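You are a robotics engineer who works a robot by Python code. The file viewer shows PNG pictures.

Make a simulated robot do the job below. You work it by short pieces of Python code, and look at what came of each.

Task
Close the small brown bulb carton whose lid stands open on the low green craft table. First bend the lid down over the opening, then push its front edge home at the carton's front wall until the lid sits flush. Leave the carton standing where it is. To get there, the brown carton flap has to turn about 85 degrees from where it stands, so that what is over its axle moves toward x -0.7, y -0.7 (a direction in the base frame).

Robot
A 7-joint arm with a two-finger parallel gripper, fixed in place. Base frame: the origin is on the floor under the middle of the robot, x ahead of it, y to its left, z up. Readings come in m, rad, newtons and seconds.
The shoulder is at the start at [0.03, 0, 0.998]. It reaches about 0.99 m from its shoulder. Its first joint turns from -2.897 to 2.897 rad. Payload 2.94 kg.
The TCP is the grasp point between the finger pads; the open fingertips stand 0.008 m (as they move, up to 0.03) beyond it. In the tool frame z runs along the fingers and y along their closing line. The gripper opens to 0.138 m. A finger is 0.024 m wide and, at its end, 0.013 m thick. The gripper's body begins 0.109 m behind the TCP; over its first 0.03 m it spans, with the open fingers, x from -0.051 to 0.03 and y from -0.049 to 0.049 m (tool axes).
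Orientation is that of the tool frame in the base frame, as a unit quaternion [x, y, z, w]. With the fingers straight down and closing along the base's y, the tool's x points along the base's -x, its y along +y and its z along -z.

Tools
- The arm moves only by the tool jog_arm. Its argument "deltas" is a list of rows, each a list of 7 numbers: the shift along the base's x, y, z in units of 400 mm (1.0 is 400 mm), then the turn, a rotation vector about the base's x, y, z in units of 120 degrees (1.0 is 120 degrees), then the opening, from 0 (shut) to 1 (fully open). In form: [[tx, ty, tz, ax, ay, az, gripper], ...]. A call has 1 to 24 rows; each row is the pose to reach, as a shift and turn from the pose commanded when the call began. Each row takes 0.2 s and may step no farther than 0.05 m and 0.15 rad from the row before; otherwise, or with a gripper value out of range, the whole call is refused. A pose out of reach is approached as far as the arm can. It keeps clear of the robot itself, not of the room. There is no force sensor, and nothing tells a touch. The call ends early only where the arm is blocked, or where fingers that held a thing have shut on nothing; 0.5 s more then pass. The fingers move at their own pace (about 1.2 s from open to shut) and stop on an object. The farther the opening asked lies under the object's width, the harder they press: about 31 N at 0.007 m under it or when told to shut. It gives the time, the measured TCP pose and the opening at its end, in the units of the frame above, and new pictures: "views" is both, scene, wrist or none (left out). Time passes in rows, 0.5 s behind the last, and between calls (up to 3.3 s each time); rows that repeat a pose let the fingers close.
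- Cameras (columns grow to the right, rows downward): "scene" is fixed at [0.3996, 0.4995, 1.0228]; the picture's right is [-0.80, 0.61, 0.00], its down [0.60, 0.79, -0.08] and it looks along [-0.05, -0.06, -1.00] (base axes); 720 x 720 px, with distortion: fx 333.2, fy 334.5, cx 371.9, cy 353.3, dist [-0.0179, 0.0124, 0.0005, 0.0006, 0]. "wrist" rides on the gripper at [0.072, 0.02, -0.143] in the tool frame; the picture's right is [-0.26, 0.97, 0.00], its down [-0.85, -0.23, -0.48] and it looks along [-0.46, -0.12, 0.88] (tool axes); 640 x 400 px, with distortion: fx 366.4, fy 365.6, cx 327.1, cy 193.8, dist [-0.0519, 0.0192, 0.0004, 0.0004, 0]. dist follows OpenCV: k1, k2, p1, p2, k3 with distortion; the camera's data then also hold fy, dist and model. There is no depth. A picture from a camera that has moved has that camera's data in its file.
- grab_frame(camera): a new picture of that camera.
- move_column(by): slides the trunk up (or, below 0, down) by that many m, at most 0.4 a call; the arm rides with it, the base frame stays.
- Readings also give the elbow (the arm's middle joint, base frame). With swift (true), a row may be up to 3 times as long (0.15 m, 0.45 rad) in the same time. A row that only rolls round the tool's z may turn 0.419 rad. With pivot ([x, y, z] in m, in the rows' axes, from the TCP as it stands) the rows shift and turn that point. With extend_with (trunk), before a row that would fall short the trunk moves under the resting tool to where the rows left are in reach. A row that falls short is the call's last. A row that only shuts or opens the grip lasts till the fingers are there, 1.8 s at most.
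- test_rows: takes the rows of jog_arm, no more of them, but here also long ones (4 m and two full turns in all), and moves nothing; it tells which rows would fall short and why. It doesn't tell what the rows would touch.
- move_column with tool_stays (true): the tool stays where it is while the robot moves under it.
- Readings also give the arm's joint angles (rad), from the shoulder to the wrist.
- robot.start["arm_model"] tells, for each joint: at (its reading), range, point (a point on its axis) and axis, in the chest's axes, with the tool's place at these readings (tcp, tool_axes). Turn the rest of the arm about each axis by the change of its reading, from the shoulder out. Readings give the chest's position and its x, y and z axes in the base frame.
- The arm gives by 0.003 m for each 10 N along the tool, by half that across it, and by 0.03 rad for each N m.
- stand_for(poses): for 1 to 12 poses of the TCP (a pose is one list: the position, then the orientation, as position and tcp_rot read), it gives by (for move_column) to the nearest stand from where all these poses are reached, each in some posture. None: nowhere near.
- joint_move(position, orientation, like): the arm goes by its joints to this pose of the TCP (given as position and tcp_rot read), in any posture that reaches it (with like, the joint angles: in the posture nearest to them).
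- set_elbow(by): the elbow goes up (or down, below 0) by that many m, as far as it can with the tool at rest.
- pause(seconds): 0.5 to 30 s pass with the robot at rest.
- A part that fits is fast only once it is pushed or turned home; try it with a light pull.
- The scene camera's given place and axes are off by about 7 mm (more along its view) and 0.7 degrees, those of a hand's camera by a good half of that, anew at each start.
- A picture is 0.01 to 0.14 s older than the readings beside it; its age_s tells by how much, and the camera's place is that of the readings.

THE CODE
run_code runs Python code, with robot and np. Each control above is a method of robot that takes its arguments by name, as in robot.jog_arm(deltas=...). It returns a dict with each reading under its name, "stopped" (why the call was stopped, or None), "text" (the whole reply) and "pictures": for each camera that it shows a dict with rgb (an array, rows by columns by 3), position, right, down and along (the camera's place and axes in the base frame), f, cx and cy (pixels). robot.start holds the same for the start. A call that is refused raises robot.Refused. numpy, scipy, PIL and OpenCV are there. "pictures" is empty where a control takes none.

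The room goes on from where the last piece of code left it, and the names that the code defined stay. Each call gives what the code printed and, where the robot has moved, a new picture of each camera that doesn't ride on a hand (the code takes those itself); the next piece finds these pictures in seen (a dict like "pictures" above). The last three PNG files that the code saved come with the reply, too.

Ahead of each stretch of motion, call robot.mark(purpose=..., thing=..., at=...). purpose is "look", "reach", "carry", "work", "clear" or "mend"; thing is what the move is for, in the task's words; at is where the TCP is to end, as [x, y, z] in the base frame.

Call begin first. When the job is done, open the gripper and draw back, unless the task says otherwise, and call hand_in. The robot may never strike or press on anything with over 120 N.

Request:
begin()

```text
The code runs in /workdir/runs/start0.
t: 0.0
position: [0.2525, 0.4711, 0.7423]
tcp_rot: [-0.001, 1.0, 0.001, 0.0]
gripper_width: 0.1381
joint angles: [-1.154, 0.712, -0.033, 1.691, 0.031, 0.74, 1.105]
elbow: [0.1375, 0.2366, 1.2513]
trunk travel left (down, up): [-0.219, 0.235]
chest position: [0.0, 0.0005, 0.9987]
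chest axes: [[1.0, 0.0004, 0.0], [-0.0004, 1.0, 0.0], [0.0, 0.0, 1.0]]
at 0 s; pictures: scene
```

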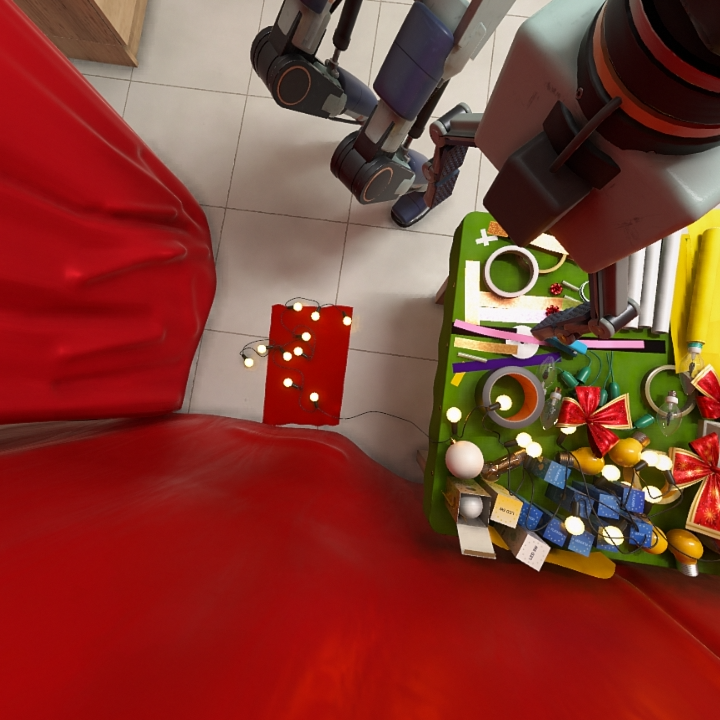

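```python
from PIL import Image
import cv2
print(robot.start.keys())
print(robot.start['arm_model'])
s=robot.start['pictures']['scene']
print({k:v for k,v in s.items() if k!='rgb'})
Image.fromarray(s['rgb']).crop((410,430,570,590)).resize((960,960),Image.BICUBIC).save('a.png')
w=robot.grab_frame(camera='wrist')
print(w['text'])
w0=w['pictures']['wrist']
print({k:v for k,v in w0.items() if k!='rgb'})
Image.fromarray(w0['rgb']).save('w.png')
```

```text
dict_keys(['stopped', 'text', 't', 'position', 'tcp_rot', 'gripper_width', 'joint angles', 'elbow', 'trunk travel left (down, up)', 'chest position', 'chest axes', 'pictures', 'arm_model'])
{'at': [-1.15349, 0.71175, -0.03264, 1.69105, 0.03159, 0.73932, 1.10497], 'range': [[-2.86234, 2.86234], [-1.46608, 2.05949], [-2.56563, 2.56563], [0.03491, 2.56563], [-2.86234, 2.86234], [-2.00713, 2.00713], [-3.00197, 3.00197]], 'point': [[0.03, 0.0, -0.14], [0.03, 0.0, 0.0], [0.0586, 0.0645, 0.0818], [0.1368, 0.2382, 0.2503], [0.181, 0.3287, 0.1906], [0.253, 0.472, 0.0147], [0.253, 0.472, -0.0553]], 'axis': [[0.0, 0.0, -1.0], [-0.9142, 0.4052, 0.0], [0.2647, 0.5971, 0.7572], [-0.9037, 0.4276, -0.0213], [0.3024, 0.6022, -0.7389], [-0.8937, 0.4488, 0.0], [0.0, 0.0, -1.0]], 'slides': [False, False, False, False, False, False, False], 'tcp': [0.253, 0.472, -0.2573], 'tool_axes': [[-1.0, -0.0004, 0.0], [-0.0004, 1.0, 0.0], [0.0, 0.0, -1.0]]}
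{'position': array([0.3996, 0.4995, 1.0228]), 'right': array([-0.7957,  0.6057,  0.    ]), 'down': array([ 0.6038,  0.7932, -0.0796]), 'along': array([-0.0482, -0.0634, -0.9968]), 'f': 333.2, 'cx': 371.9, 'cy': 353.3, 'fy': 334.5, 'dist': array([-0.0179,  0.0124,  0.0005,  0.0006,  0.    ]), 'model': 'radial', 'age_s': 0.036}
taken
{'position': array([0.1805, 0.4919, 0.884 ]), 'right': array([2.626e-01, 9.649e-01, 6.000e-04]), 'down': array([ 0.8488, -0.2313,  0.4755]), 'along': array([ 0.4589, -0.1243, -0.8797]), 'f': 366.4, 'cx': 327.1, 'cy': 193.8, 'fy': 365.6, 'dist': array([-0.0519,  0.0192,  0.0004,  0.0004,  0.    ]), 'model': 'radial', 'age_s': 0.025}
at 0 s; pictures: a.png, w.png
```

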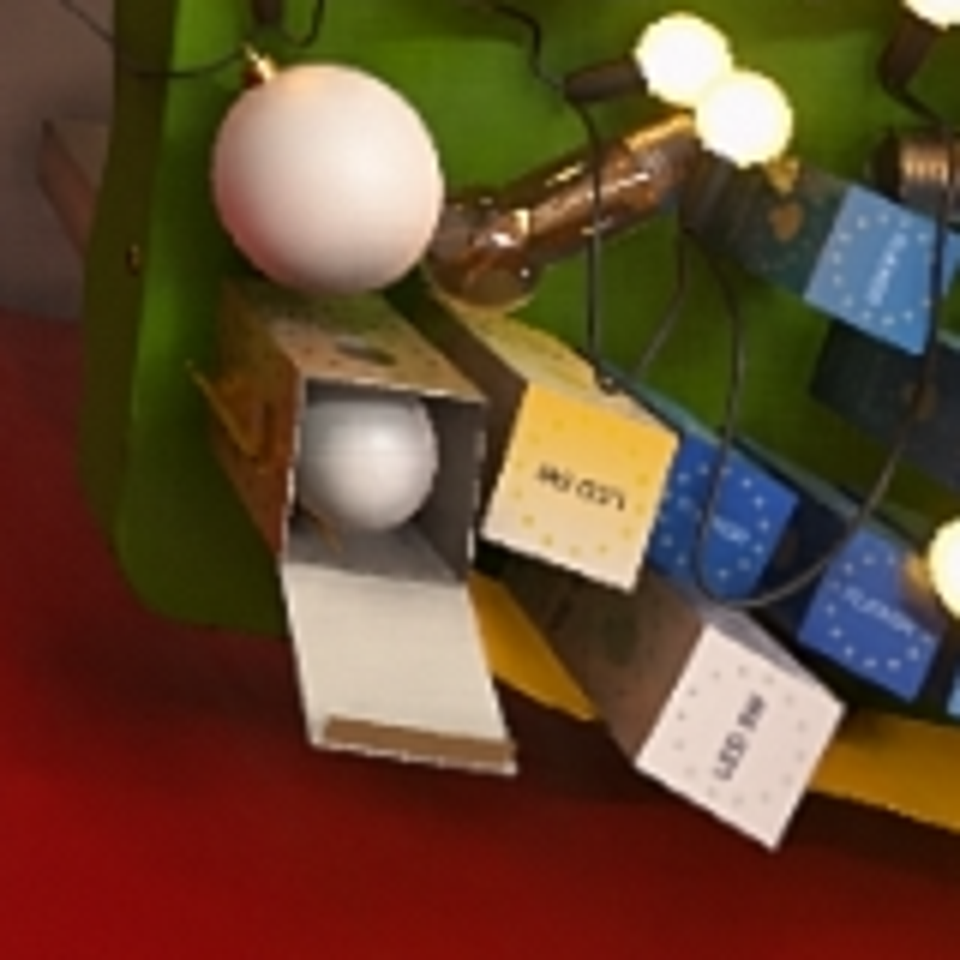

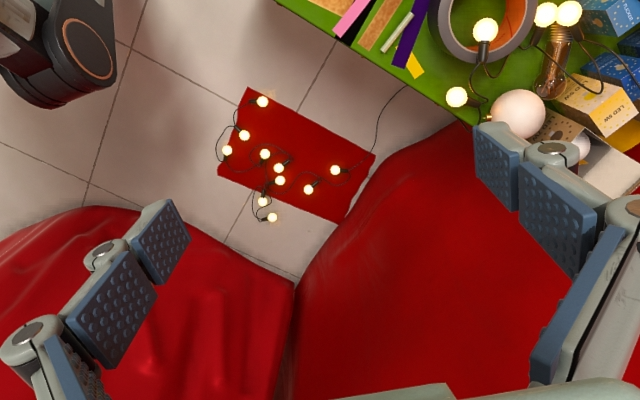

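```python
def crop(p,box,name,sc=6,grid=10):
    im=Image.fromarray(p['rgb']).crop(box).resize(((box[2]-box[0])*sc,(box[3]-box[1])*sc),Image.BICUBIC)
    a=np.array(im).copy()
    for x in range((box[0]//grid+1)*grid,box[2],grid):
        X=int((x-box[0]+.5)*sc); cv2.line(a,(X,0),(X,10),(0,255,255),1); cv2.putText(a,str(x),(X-12,22),0,0.35,(0,255,255),1)
    for y in range((box[1]//grid+1)*grid,box[3],grid):
        Y=int((y-box[1]+.5)*sc); cv2.line(a,(0,Y),(10,Y),(0,255,255),1); cv2.putText(a,str(y),(12,Y+4),0,0.35,(0,255,255),1)
    Image.fromarray(a).save(name)
crop(w0,(480,50,640,210),'w.png')
crop(s,(440,470,530,570),'a.png',sc=10)
def ray(p,u,v):
    K=np.array([[p['f'],0,p['cx']],[0,p['fy'],p['cy']],[0,0,1]])
    x,y=cv2.undistortPoints(np.array([[[u,v]]],float),K,np.array(p['dist']))[0,0]
    d=x*p['right']+y*p['down']+p['along']
    return np.array(p['position']),d/np.linalg.norm(d)
def proj(p,P):
    K=np.array([[p['f'],0,p['cx']],[0,p['fy'],p['cy']],[0,0,1]])
    Q=(np.atleast_2d(P)-p['position'])@np.array([p['right'],p['down'],p['along']]).T
    return cv2.projectPoints(Q,np.zeros(3),np.zeros(3),K,np.array(p['dist']))[0][:,0]
def tri(*obs):
    A=np.zeros((3,3));b=np.zeros(3);R=[]
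    for p,u,v in obs:
        o,d=ray(p,u,v);M=np.eye(3)-np.outer(d,d);A+=M;b+=M@o;R.append((o,M))
    X=np.linalg.solve(A,b)
    return X,[float(np.linalg.norm(M@(X-o))) for o,M in R]
def atz(p,u,v,z):
    o,d=ray(p,u,v);return o+d*(z-o[2])/d[2]
print(tri((s,464,459),(w0,517,114)))
print(tri((s,454,414),(w0,456,97)))
print(tri((s,347,320),(w0,262,101)))
```

```text
(array([0.35815707, 0.68899046, 0.45542936]), [0.007510184082850116, 0.00751018408285017])
(array([0.32323995, 0.62347539, 0.44135404]), [0.00812789150333465, 0.008127891503334586])
(array([0.34849837, 0.30048642, 0.03148134]), [0.010853701925370903, 0.010853701925370864])
at 0 s; pictures: w.png, a.png
```

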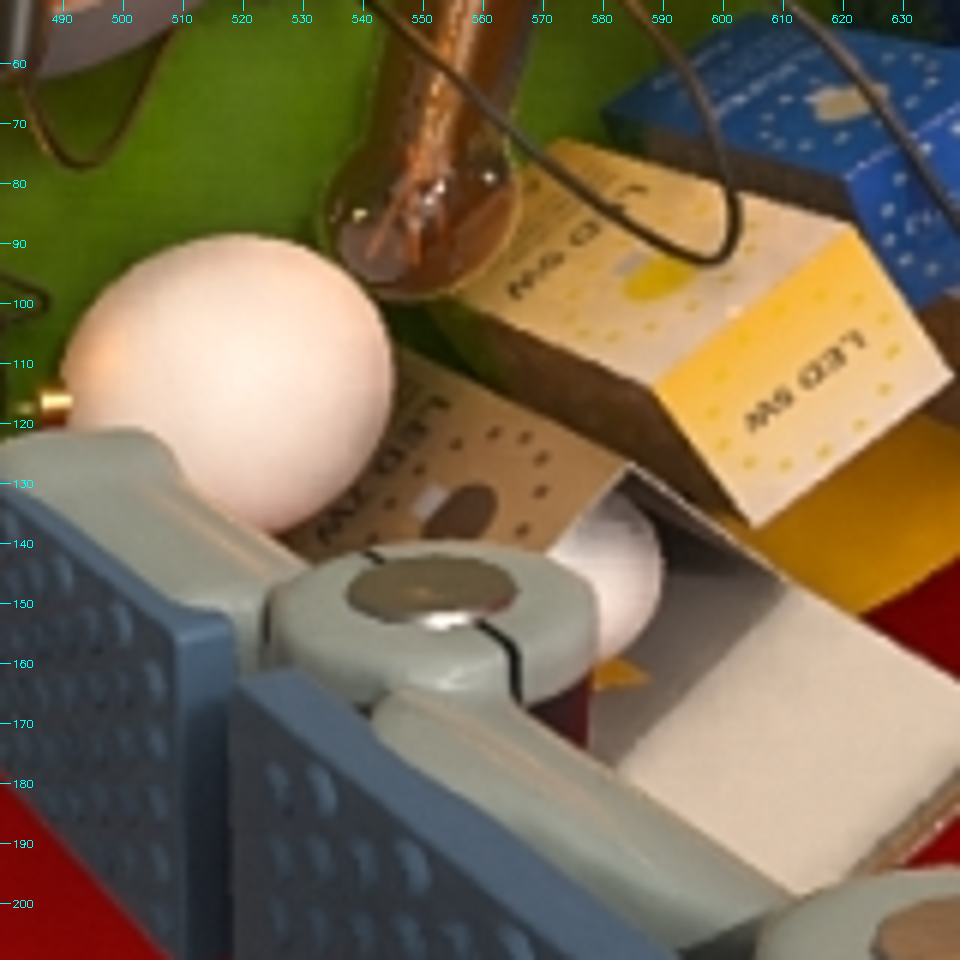

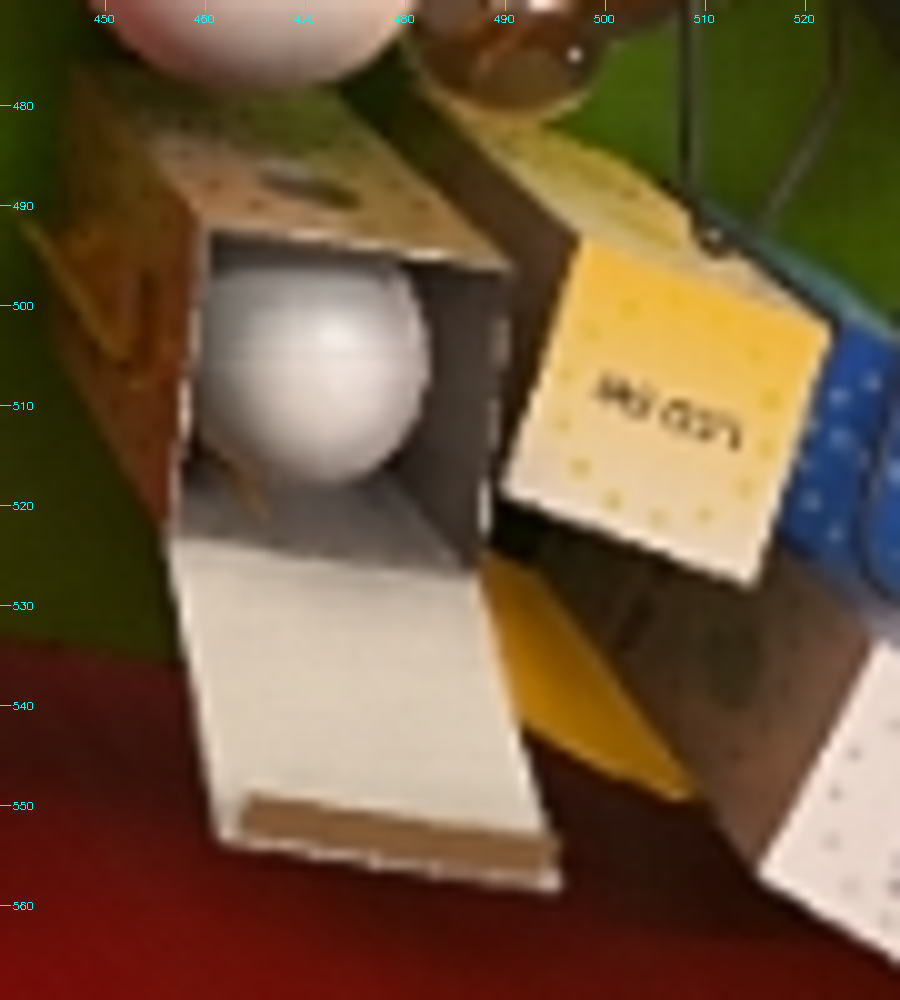

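```python
np.set_printoptions(precision=4,suppress=True)
print(tri((s,490.5,496.2),(w0,584.5,126.7)))
print(tri((s,487.5,527),(w0,610.3,146)))
print('yellow')
print(tri((s,497.5,493),(w0,588,113.7)))
print(tri((s,522.7,502),(w0,622,87)))
print(tri((s,515,528),(w0,638.7,112)))
print(tri((s,489.7,519),(w0,605.3,137)))
sc={'FL':(460.3,492.3),'FR':(490.5,496.2),'BR':(487.5,527),'BL':(456.5,523.3)}
for z in (0.50,0.52,0.54):
    P={k:atz(s,*v,z) for k,v in sc.items()}
    print(z,P,np.linalg.norm(P['FL']-P['FR']),np.linalg.norm(P['BR']-P['FR']))
    for h in (.04,.045,.05,.055):
        print('  ',h,atz(s,461.5,553.8,z+h),atz(s,495.7,558.3,z+h))
crop(s,(380,0,720,360),'a.png',sc=3,grid=20)
```

```text
(array([0.3656, 0.7331, 0.5165]), [0.0077826347813896805, 0.007782634781389757])
(array([0.3966, 0.7641, 0.5158]), [0.008487166085301241, 0.00848716608530125])
yellow
(array([0.354 , 0.7388, 0.5113]), [0.007373543148987761, 0.007373543148987825])
(array([0.3328, 0.7709, 0.5128]), [0.007379034875431139, 0.0073790348754312])
(array([0.3654, 0.7921, 0.5127]), [0.007919358629724614, 0.007919358629724533])
(array([0.3867, 0.7604, 0.5109]), [0.007954725033807213, 0.0079547250338075])
0.5 {'FL': array([0.3954, 0.7168, 0.5   ]), 'FR': array([0.3623, 0.7494, 0.5   ]), 'BR': array([0.3943, 0.7819, 0.5   ]), 'BL': array([0.4284, 0.7491, 0.5   ])} 0.046437128052002154 0.045645258416008416
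   0.04 [0.446  0.7664 0.54  ] [0.4119 0.8    0.54  ]
   0.045 [0.4456 0.7636 0.545 ] [0.4118 0.7969 0.545 ]
   0.05 [0.4451 0.7609 0.55  ] [0.4117 0.7937 0.55  ]
   0.055 [0.4446 0.7581 0.555 ] [0.4115 0.7906 0.555 ]
0.52 {'FL': array([0.3956, 0.7085, 0.52  ]), 'FR': array([0.3637, 0.7398, 0.52  ]), 'BR': array([0.3945, 0.7711, 0.52  ]), 'BL': array([0.4273, 0.7396, 0.52  ])} 0.044660650314741125 0.04389907408486795
   0.04 [0.4441 0.7553 0.56  ] [0.4114 0.7875 0.56  ]
   0.045 [0.4436 0.7526 0.565 ] [0.4113 0.7844 0.565 ]
   0.05 [0.4432 0.7498 0.57  ] [0.4111 0.7813 0.57  ]
   0.055 [0.4427 0.747  0.575 ] [0.411  0.7782 0.575 ]
0.54 {'FL': array([0.3957, 0.7002, 0.54  ]), 'FR': array([0.3652, 0.7303, 0.54  ]), 'BR': array([0.3947, 0.7603, 0.54  ]), 'BL': array([0.4262, 0.73  , 0.54  ])} 0.04288417257748017 0.04215288975372769
   0.04 [0.4422 0.7443 0.58  ] [0.4109 0.7751 0.58  ]
   0.045 [0.4417 0.7415 0.585 ] [0.4108 0.772  0.585 ]
   0.05 [0.4412 0.7387 0.59  ] [0.4106 0.7689 0.59  ]
   0.055 [0.4408 0.736  0.595 ] [0.4105 0.7657 0.595 ]
at 0 s; pictures: a.png
```

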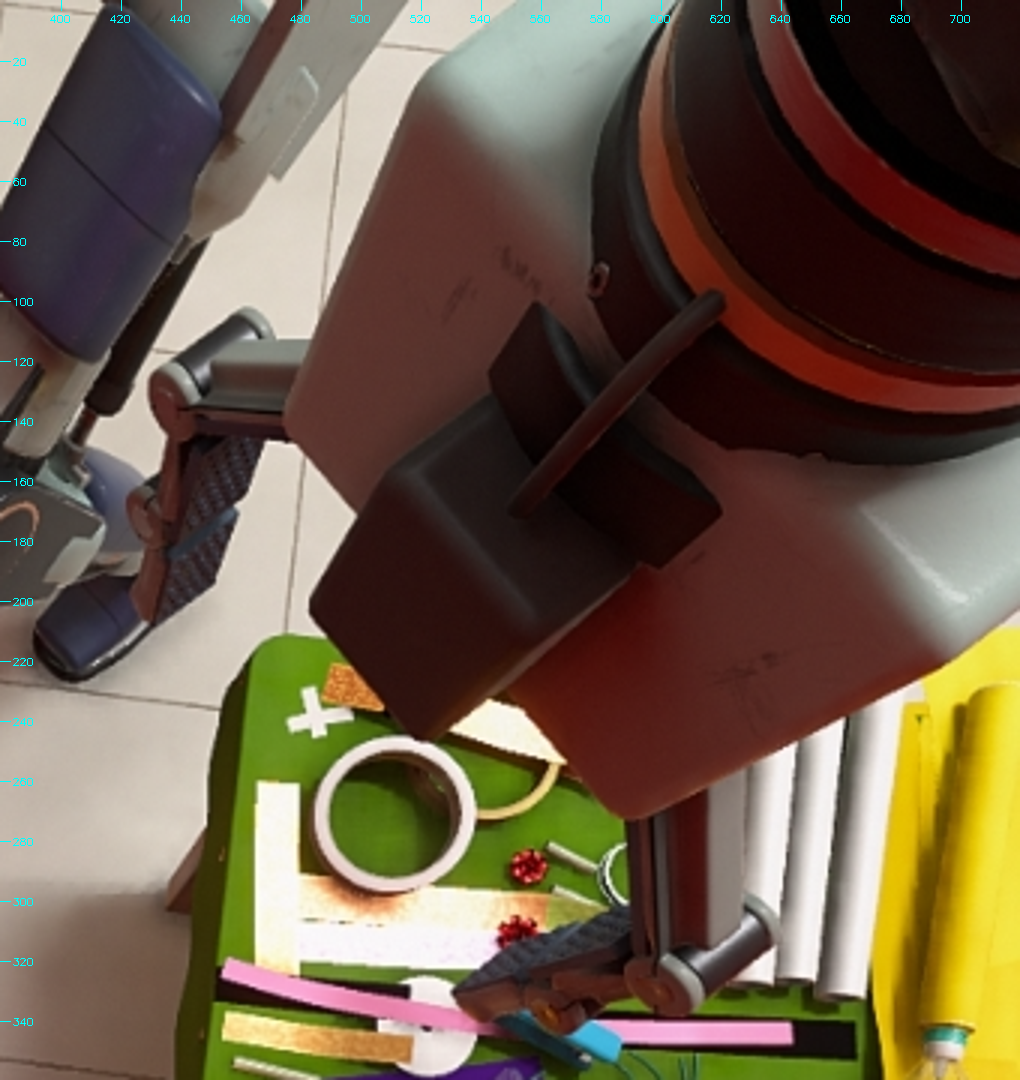

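```python
from scipy.spatial.transform import Rotation as Rot
az=np.radians(44.5); a=np.array([np.cos(az),np.sin(az),0]); h=np.array([-a[1],a[0],0]); Z=np.array([0,0,1.])
def toolR(th,a=a):
    th=np.radians(th); z=np.sin(th)*a-np.cos(th)*Z; y=np.array([-a[1],a[0],0]); x=np.cross(y,z)
    return Rot.from_matrix(np.array([x,y,z]).T)
H=np.array([0.413,0.750,0.516])
for th in (35,40,45,50):
    R=toolR(th); M=R.as_matrix()
    poses=[]
    for E in (H+0.02*a+0.07*Z,H+0.02*a+0.03*Z,H-0.04*a-0.003*Z):
        T=E-M@np.array([0.012,0,0.03]); poses.append(list(T)+list(R.as_quat()))
        W=T-0.272*M[:,2]
        print(th,T,[round(float(np.linalg.norm(W-[0.03,0,0.998+b])),3) for b in (0,-.1,-.15,-.2)])
    r=robot.stand_for(poses=[[float(x) for x in p] for p in poses]); print(r['text'])
am=robot.start['arm_model']; pt=np.array(am['point'])
print(np.linalg.norm(pt[3]-pt[1]),np.linalg.norm(pt[5]-pt[3]))
```

```text
35 [0.422  0.7588 0.6175] [0.725, 0.71, 0.708, 0.709]
35 [0.422  0.7588 0.5775] [0.735, 0.714, 0.709, 0.708]
35 [0.3792 0.7168 0.5445] [0.692, 0.665, 0.657, 0.653]
by: None
40 [0.4201 0.7569 0.6167] [0.709, 0.692, 0.688, 0.688]
40 [0.4201 0.7569 0.5767] [0.72, 0.697, 0.691, 0.688]
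40 [0.3773 0.7149 0.5437] [0.679, 0.649, 0.64, 0.634]
by: None
45 [0.4182 0.7551 0.6157] [0.696, 0.675, 0.67, 0.669]
45 [0.4182 0.7551 0.5757] [0.708, 0.682, 0.674, 0.67]
45 [0.3754 0.713  0.5427] [0.668, 0.636, 0.625, 0.618]
by: -0.2
50 [0.4164 0.7533 0.6145] [0.685, 0.661, 0.655, 0.652]
50 [0.4164 0.7533 0.5745] [0.698, 0.669, 0.66, 0.654]
50 [0.3736 0.7113 0.5415] [0.661, 0.625, 0.612, 0.603]
by: -0.2
0.3616567018596503 0.3516706413677434
at 0 s; pictures: scene
```

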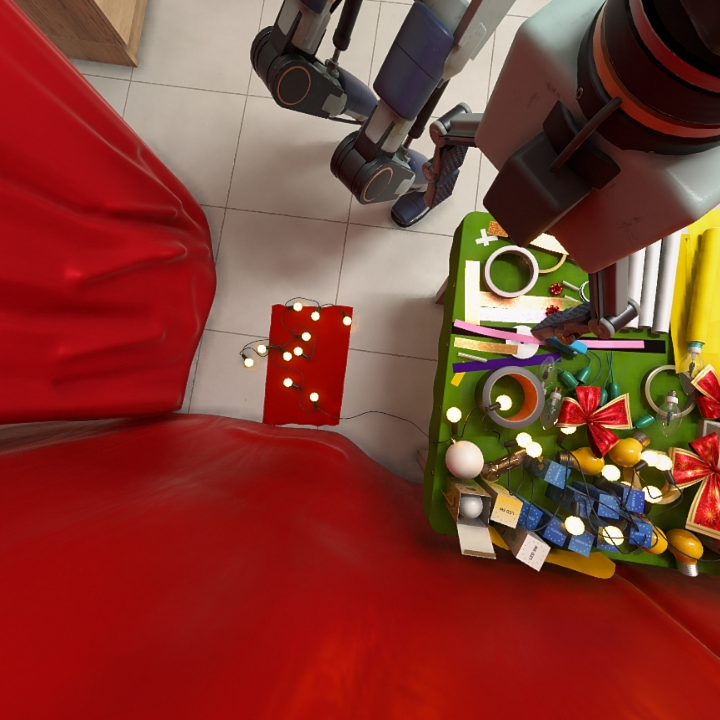

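```python
def fl(p): return [float(x) for x in p]
for th in (45,48,52,56):
  for tipz in (0.01,0.02,0.03):
    R=toolR(th); M=R.as_matrix()
    poses=[]
    for E in (H+0.02*a+0.07*Z,H+0.02*a+0.03*Z,H-0.04*a-0.003*Z):
        T=E-M@np.array([0.012,0,tipz]); poses.append(fl(T)+fl(R.as_quat()))
    r=robot.stand_for(poses=poses); print(th,tipz,r['text'])
p0=np.array(robot.start['position']); R0=Rot.from_quat(robot.start['tcp_rot'])
R=toolR(48)
for T in ([0.42,0.757,0.58],[0.36,0.69,0.74],[0.34,0.66,0.74]):
    row=fl((np.array(T)-p0)/0.4)+fl((R*R0.inv()).as_rotvec()/np.radians(120))+[0.0]
    print(T,robot.test_rows(deltas=[row])['text'])
```

```text
45 0.01 by: None
45 0.02 by: -0.2
45 0.03 by: -0.2
48 0.01 by: -0.2
48 0.02 by: -0.2
48 0.03 by: -0.2
52 0.01 by: -0.2
52 0.02 by: -0.2
52 0.03 by: -0.2
56 0.01 by: -0.2
56 0.02 by: -0.2
56 0.03 by: -0.2
[0.42, 0.757, 0.58] every row is in reach
[0.36, 0.69, 0.74] every row is in reach
[0.34, 0.66, 0.74] every row is in reach
at 0 s; pictures: scene
```

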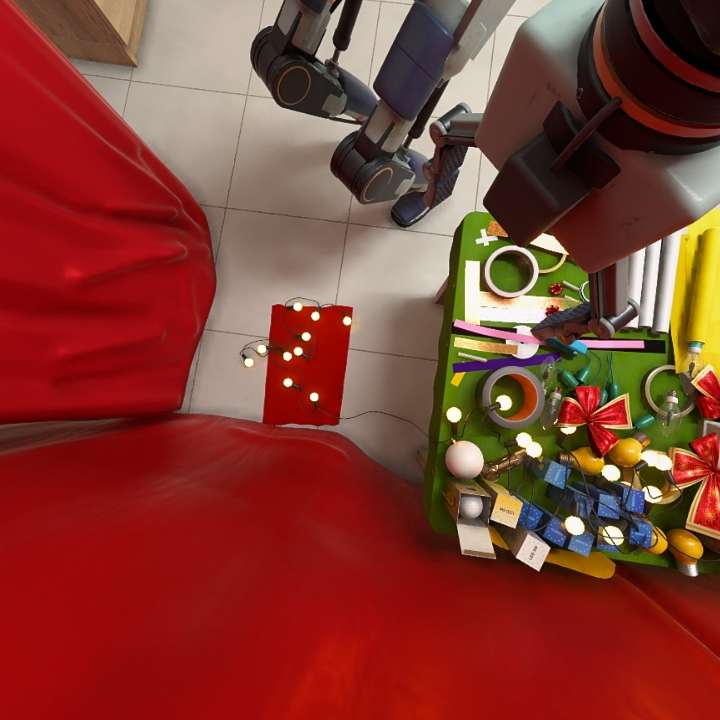

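```python
from scipy.spatial.transform import Slerp
cur={'p':np.array([0.253,0.472,0.7414]),'R':R0}
cur['p']=p0.copy()
def rows_for(path,g):
    return [fl((p-cur['p'])/0.4)+fl((R*cur['R'].inv()).as_rotvec()/np.radians(120))+[g] for p,R in path]
def go(path,g=0.0,views='both'):
    r=robot.jog_arm(deltas=rows_for(path,g),views=views)
    cur['p'],cur['R']=np.array(path[-1][0]),path[-1][1]
    print(r['text']); return r
def line(p,R,n):
    sl=Slerp([0,1],Rot.concatenate([cur['R'],R]))
    ts=np.arange(1,n+1)/n; ts=0.5*ts+0.5*(3*ts**2-2*ts**3)
    return [(cur['p']+(np.array(p)-cur['p'])*t,sl(min(t,1))) for t in ts]
Rw=toolR(48)
Rm=Slerp([0,1],Rot.concatenate([R0,Rw]))(0.55)
pm=np.array([0.315,0.615,0.742])
robot.mark(purpose='reach',thing='lid of the brown bulb carton',at=fl(pm))
r1=go(line(pm,Rm,8))
w1=r1['pictures']['wrist']; s1=r1['pictures']['scene']
Image.fromarray(w1['rgb']).resize((1280,800),Image.BICUBIC).save('w.png')
```

```text
t: 2.1
position: [0.3138, 0.6161, 0.7395]
tcp_rot: [-0.196, 0.953, 0.089, 0.213]
gripper_width: 0.0003
joint angles: [-1.391, 0.897, -0.218, 1.449, -0.278, 0.457, 1.108]
elbow: [0.0899, 0.2963, 1.1964]
joints allow a turn about the tool's z of: [2.793, -4.712]
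trunk travel left (down, up): [-0.219, 0.235]
chest position: [0.0, 0.0004, 0.9988]
chest axes: [[1.0, 0.0, 0.0], [0.0, 1.0, 0.0001], [0.0, -0.0001, 1.0]]
at 2 s; pictures: scene, w.png
```

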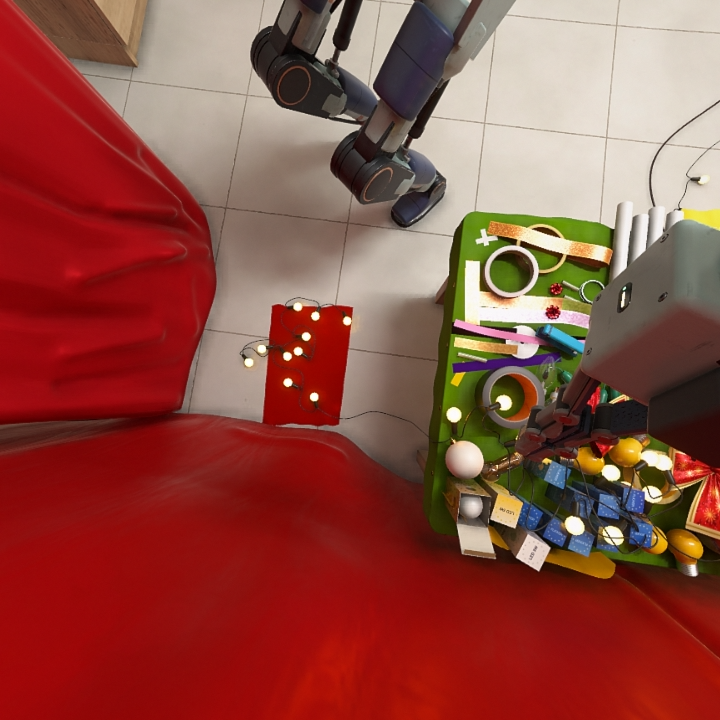

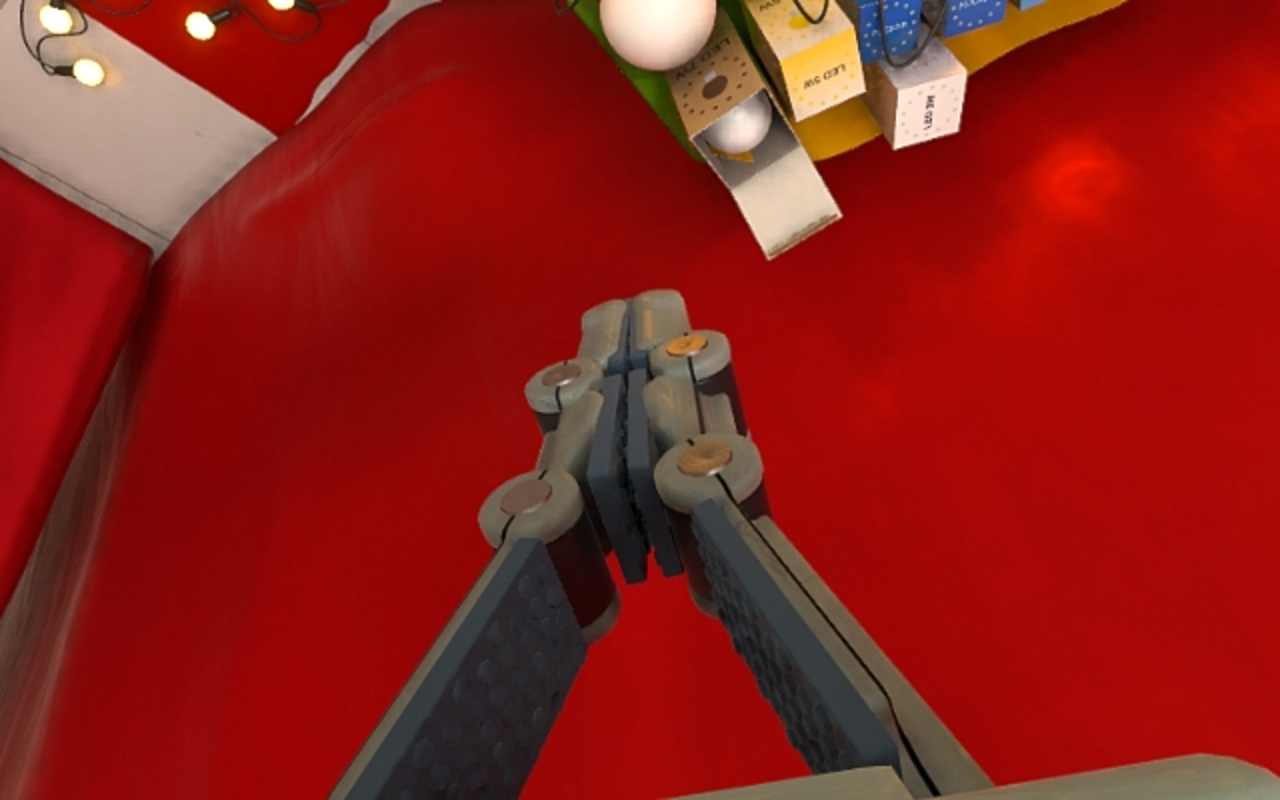

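```python
crop(w1,(325,0,495,140),'w.png',sc=7)
crop(w1,(260,130,380,250),'w2.png',sc=8)
crop(s1,(495,395,595,485),'a.png',sc=10)
def pose(r): return np.array(r['position']),Rot.from_quat(r['tcp_rot']).as_matrix()
p,M=pose(r1)
print(r1['tcp_rot'],w1['position'])
for zz in (0,0.01,0.02,0.03):
    P=[p+M@np.array([x,y,zz]) for x,y in ((0.012,-0.013),(0.012,0),(0.012,0.013),(-0.012,-0.013),(-0.012,0.013))]
    print(zz,proj(w1,P).round(1).tolist(),proj(s1,P).round(1).tolist())
```

```text
[-0.196, 0.953, 0.089, 0.213] [0.1931 0.5737 0.8376]
0 [[290.8, 169.5], [319.9, 162.3], [349.7, 154.9], [306.8, 215.3], [362.1, 202.6]] [[526.0, 409.6], [540.1, 417.0], [554.4, 424.4], [519.5, 433.5], [548.9, 449.2]]
0.01 [[292.8, 160.3], [320.3, 153.3], [348.5, 146.3], [307.8, 204.4], [360.4, 192.1]] [[520.0, 413.6], [533.6, 420.8], [547.4, 428.0], [513.3, 436.9], [541.9, 452.1]]
0.02 [[294.5, 152.0], [320.7, 145.3], [347.4, 138.6], [308.8, 194.5], [358.8, 182.6]] [[514.3, 417.4], [527.5, 424.3], [540.9, 431.4], [507.6, 440.1], [535.2, 454.9]]
0.03 [[296.2, 144.5], [321.1, 138.1], [346.5, 131.6], [309.7, 185.5], [357.4, 174.0]] [[508.9, 420.9], [521.7, 427.7], [534.7, 434.6], [502.2, 443.1], [528.9, 457.6]]
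at 2 s; pictures: w.png, w2.png, a.png
```

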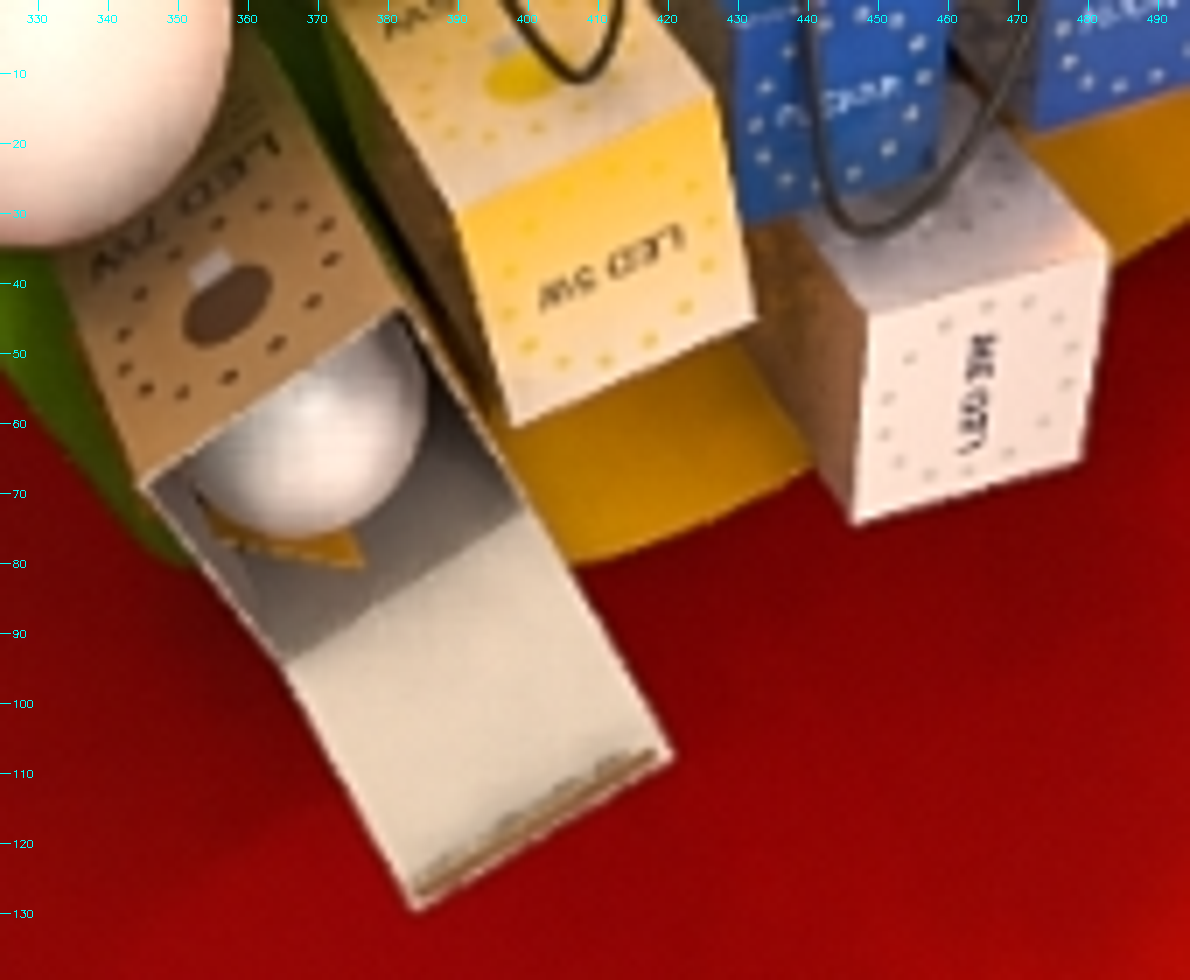

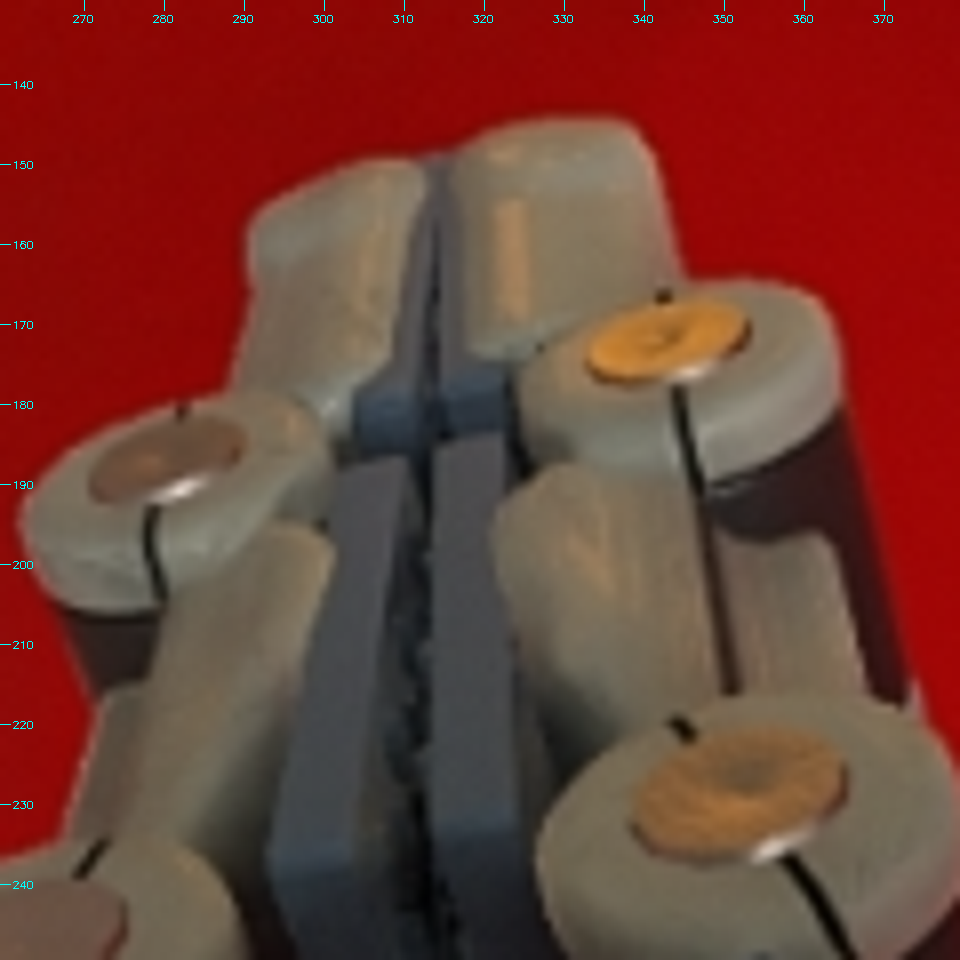

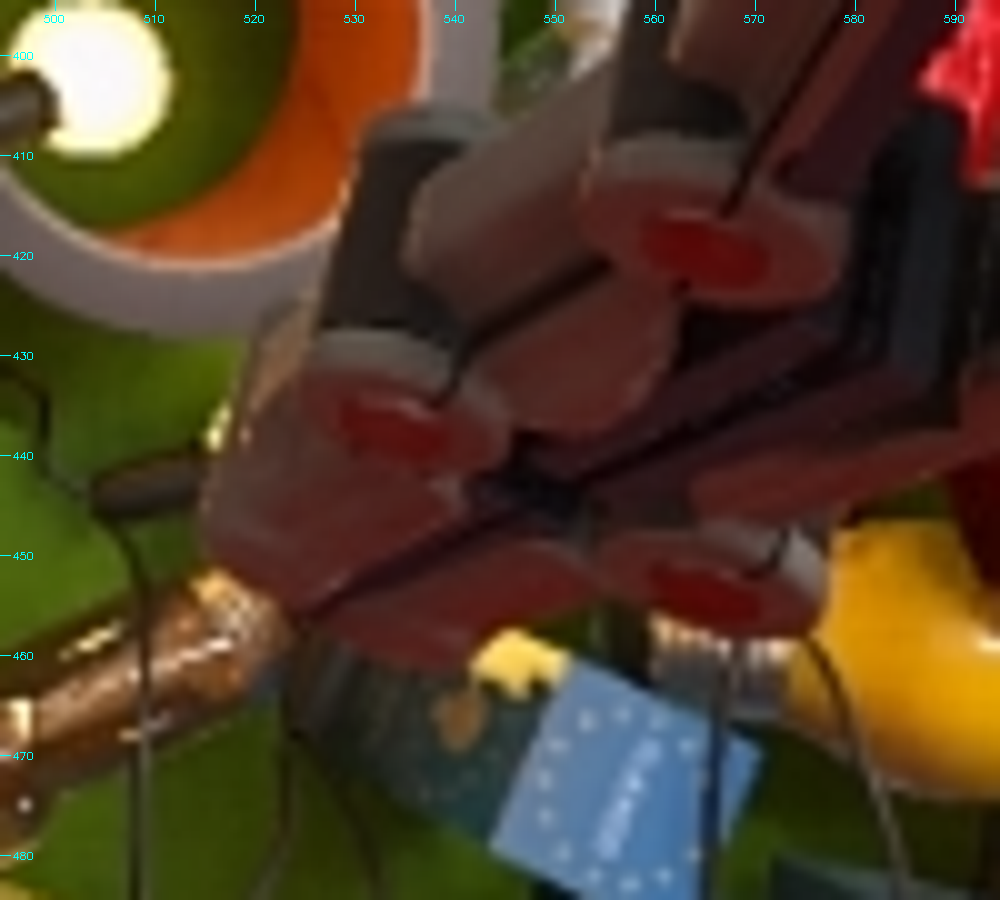

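```python
robot.mark(purpose='reach',thing='lid of the brown bulb carton',at=fl(pm-0.10*Z))
r2=robot.move_column(by=-0.10); print(r2['text'])
cur['p']=cur['p']-0.10*Z
w2=robot.grab_frame(camera='wrist')['pictures']['wrist']; s2=robot.grab_frame(camera='scene')['pictures']['scene']
Image.fromarray(w2['rgb']).resize((1280,800),Image.BICUBIC).save('w.png')
```

```text
t: 3.9
position: [0.3138, 0.6152, 0.6396]
tcp_rot: [-0.194, 0.953, 0.087, 0.215]
gripper_width: 0.0003
joint angles: [-1.391, 0.895, -0.216, 1.452, -0.283, 0.456, 1.114]
elbow: [0.0893, 0.2965, 1.1012]
trunk travel left (down, up): [-0.119, 0.335]
chest position: [-0.0002, -0.0005, 0.8988]
chest axes: [[1.0, 0.0, 0.0], [0.0, 1.0, 0.0], [0.0, 0.0, 1.0]]
at 4 s; pictures: scene, w.png
```

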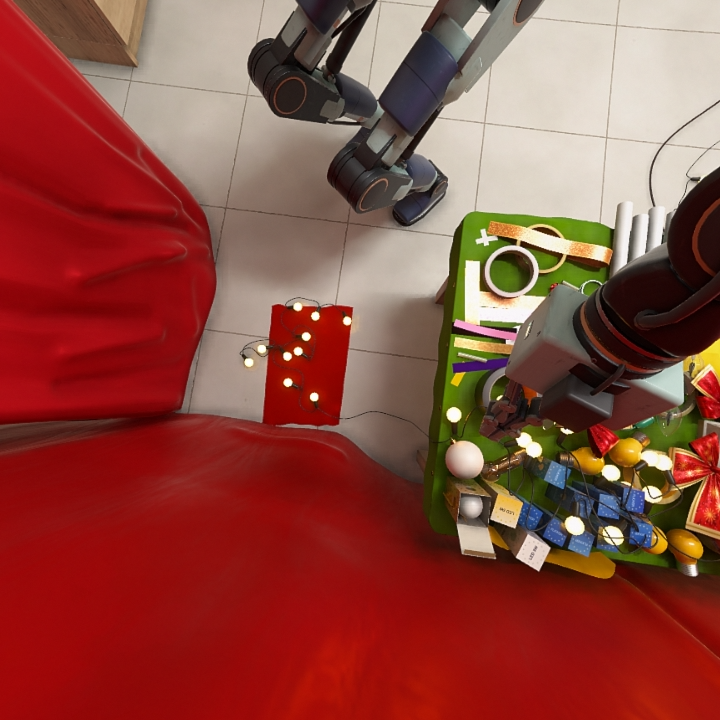

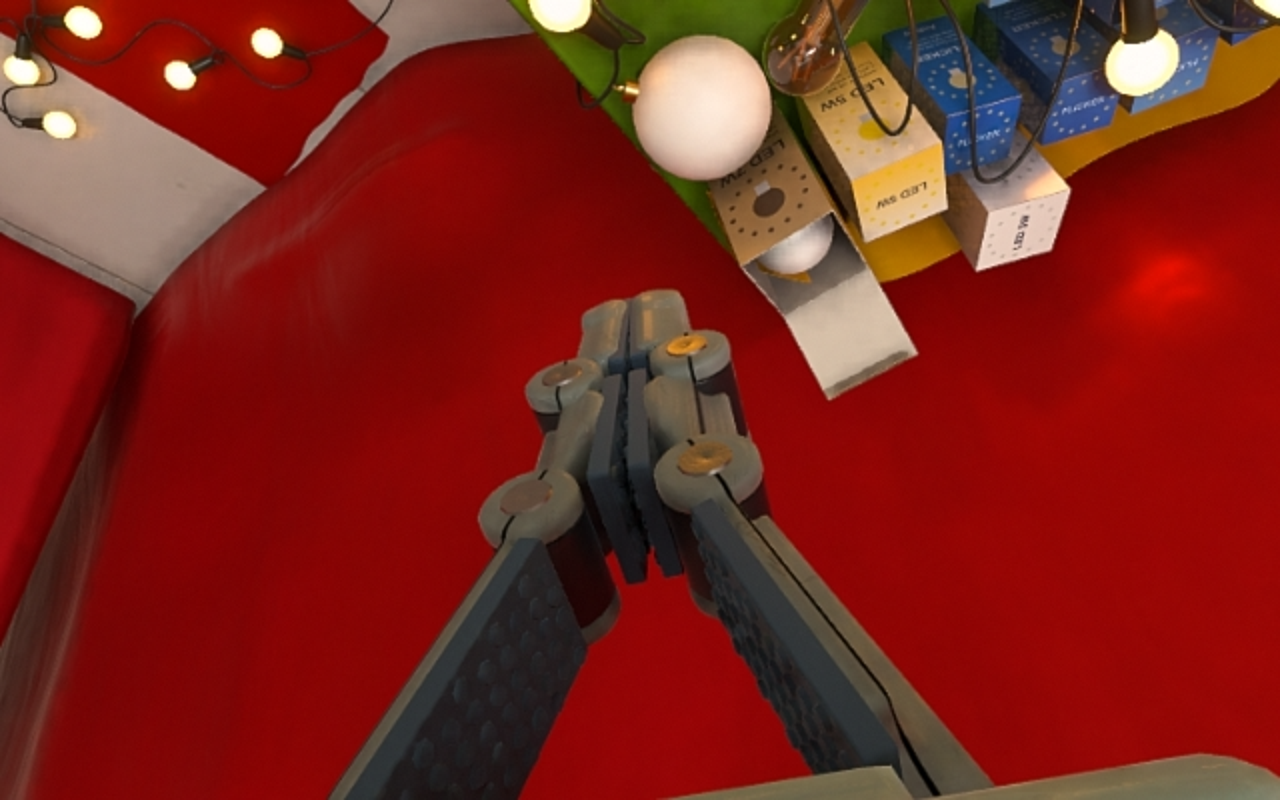

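```python
crop(w2,(350,85,480,210),'w.png',sc=8)
crop(w2,(415,50,545,145),'w2.png',sc=8)
crop(s2,(460,380,560,460),'a.png',sc=10)
```

```text
at 4 s; pictures: w.png, w2.png, a.png
```

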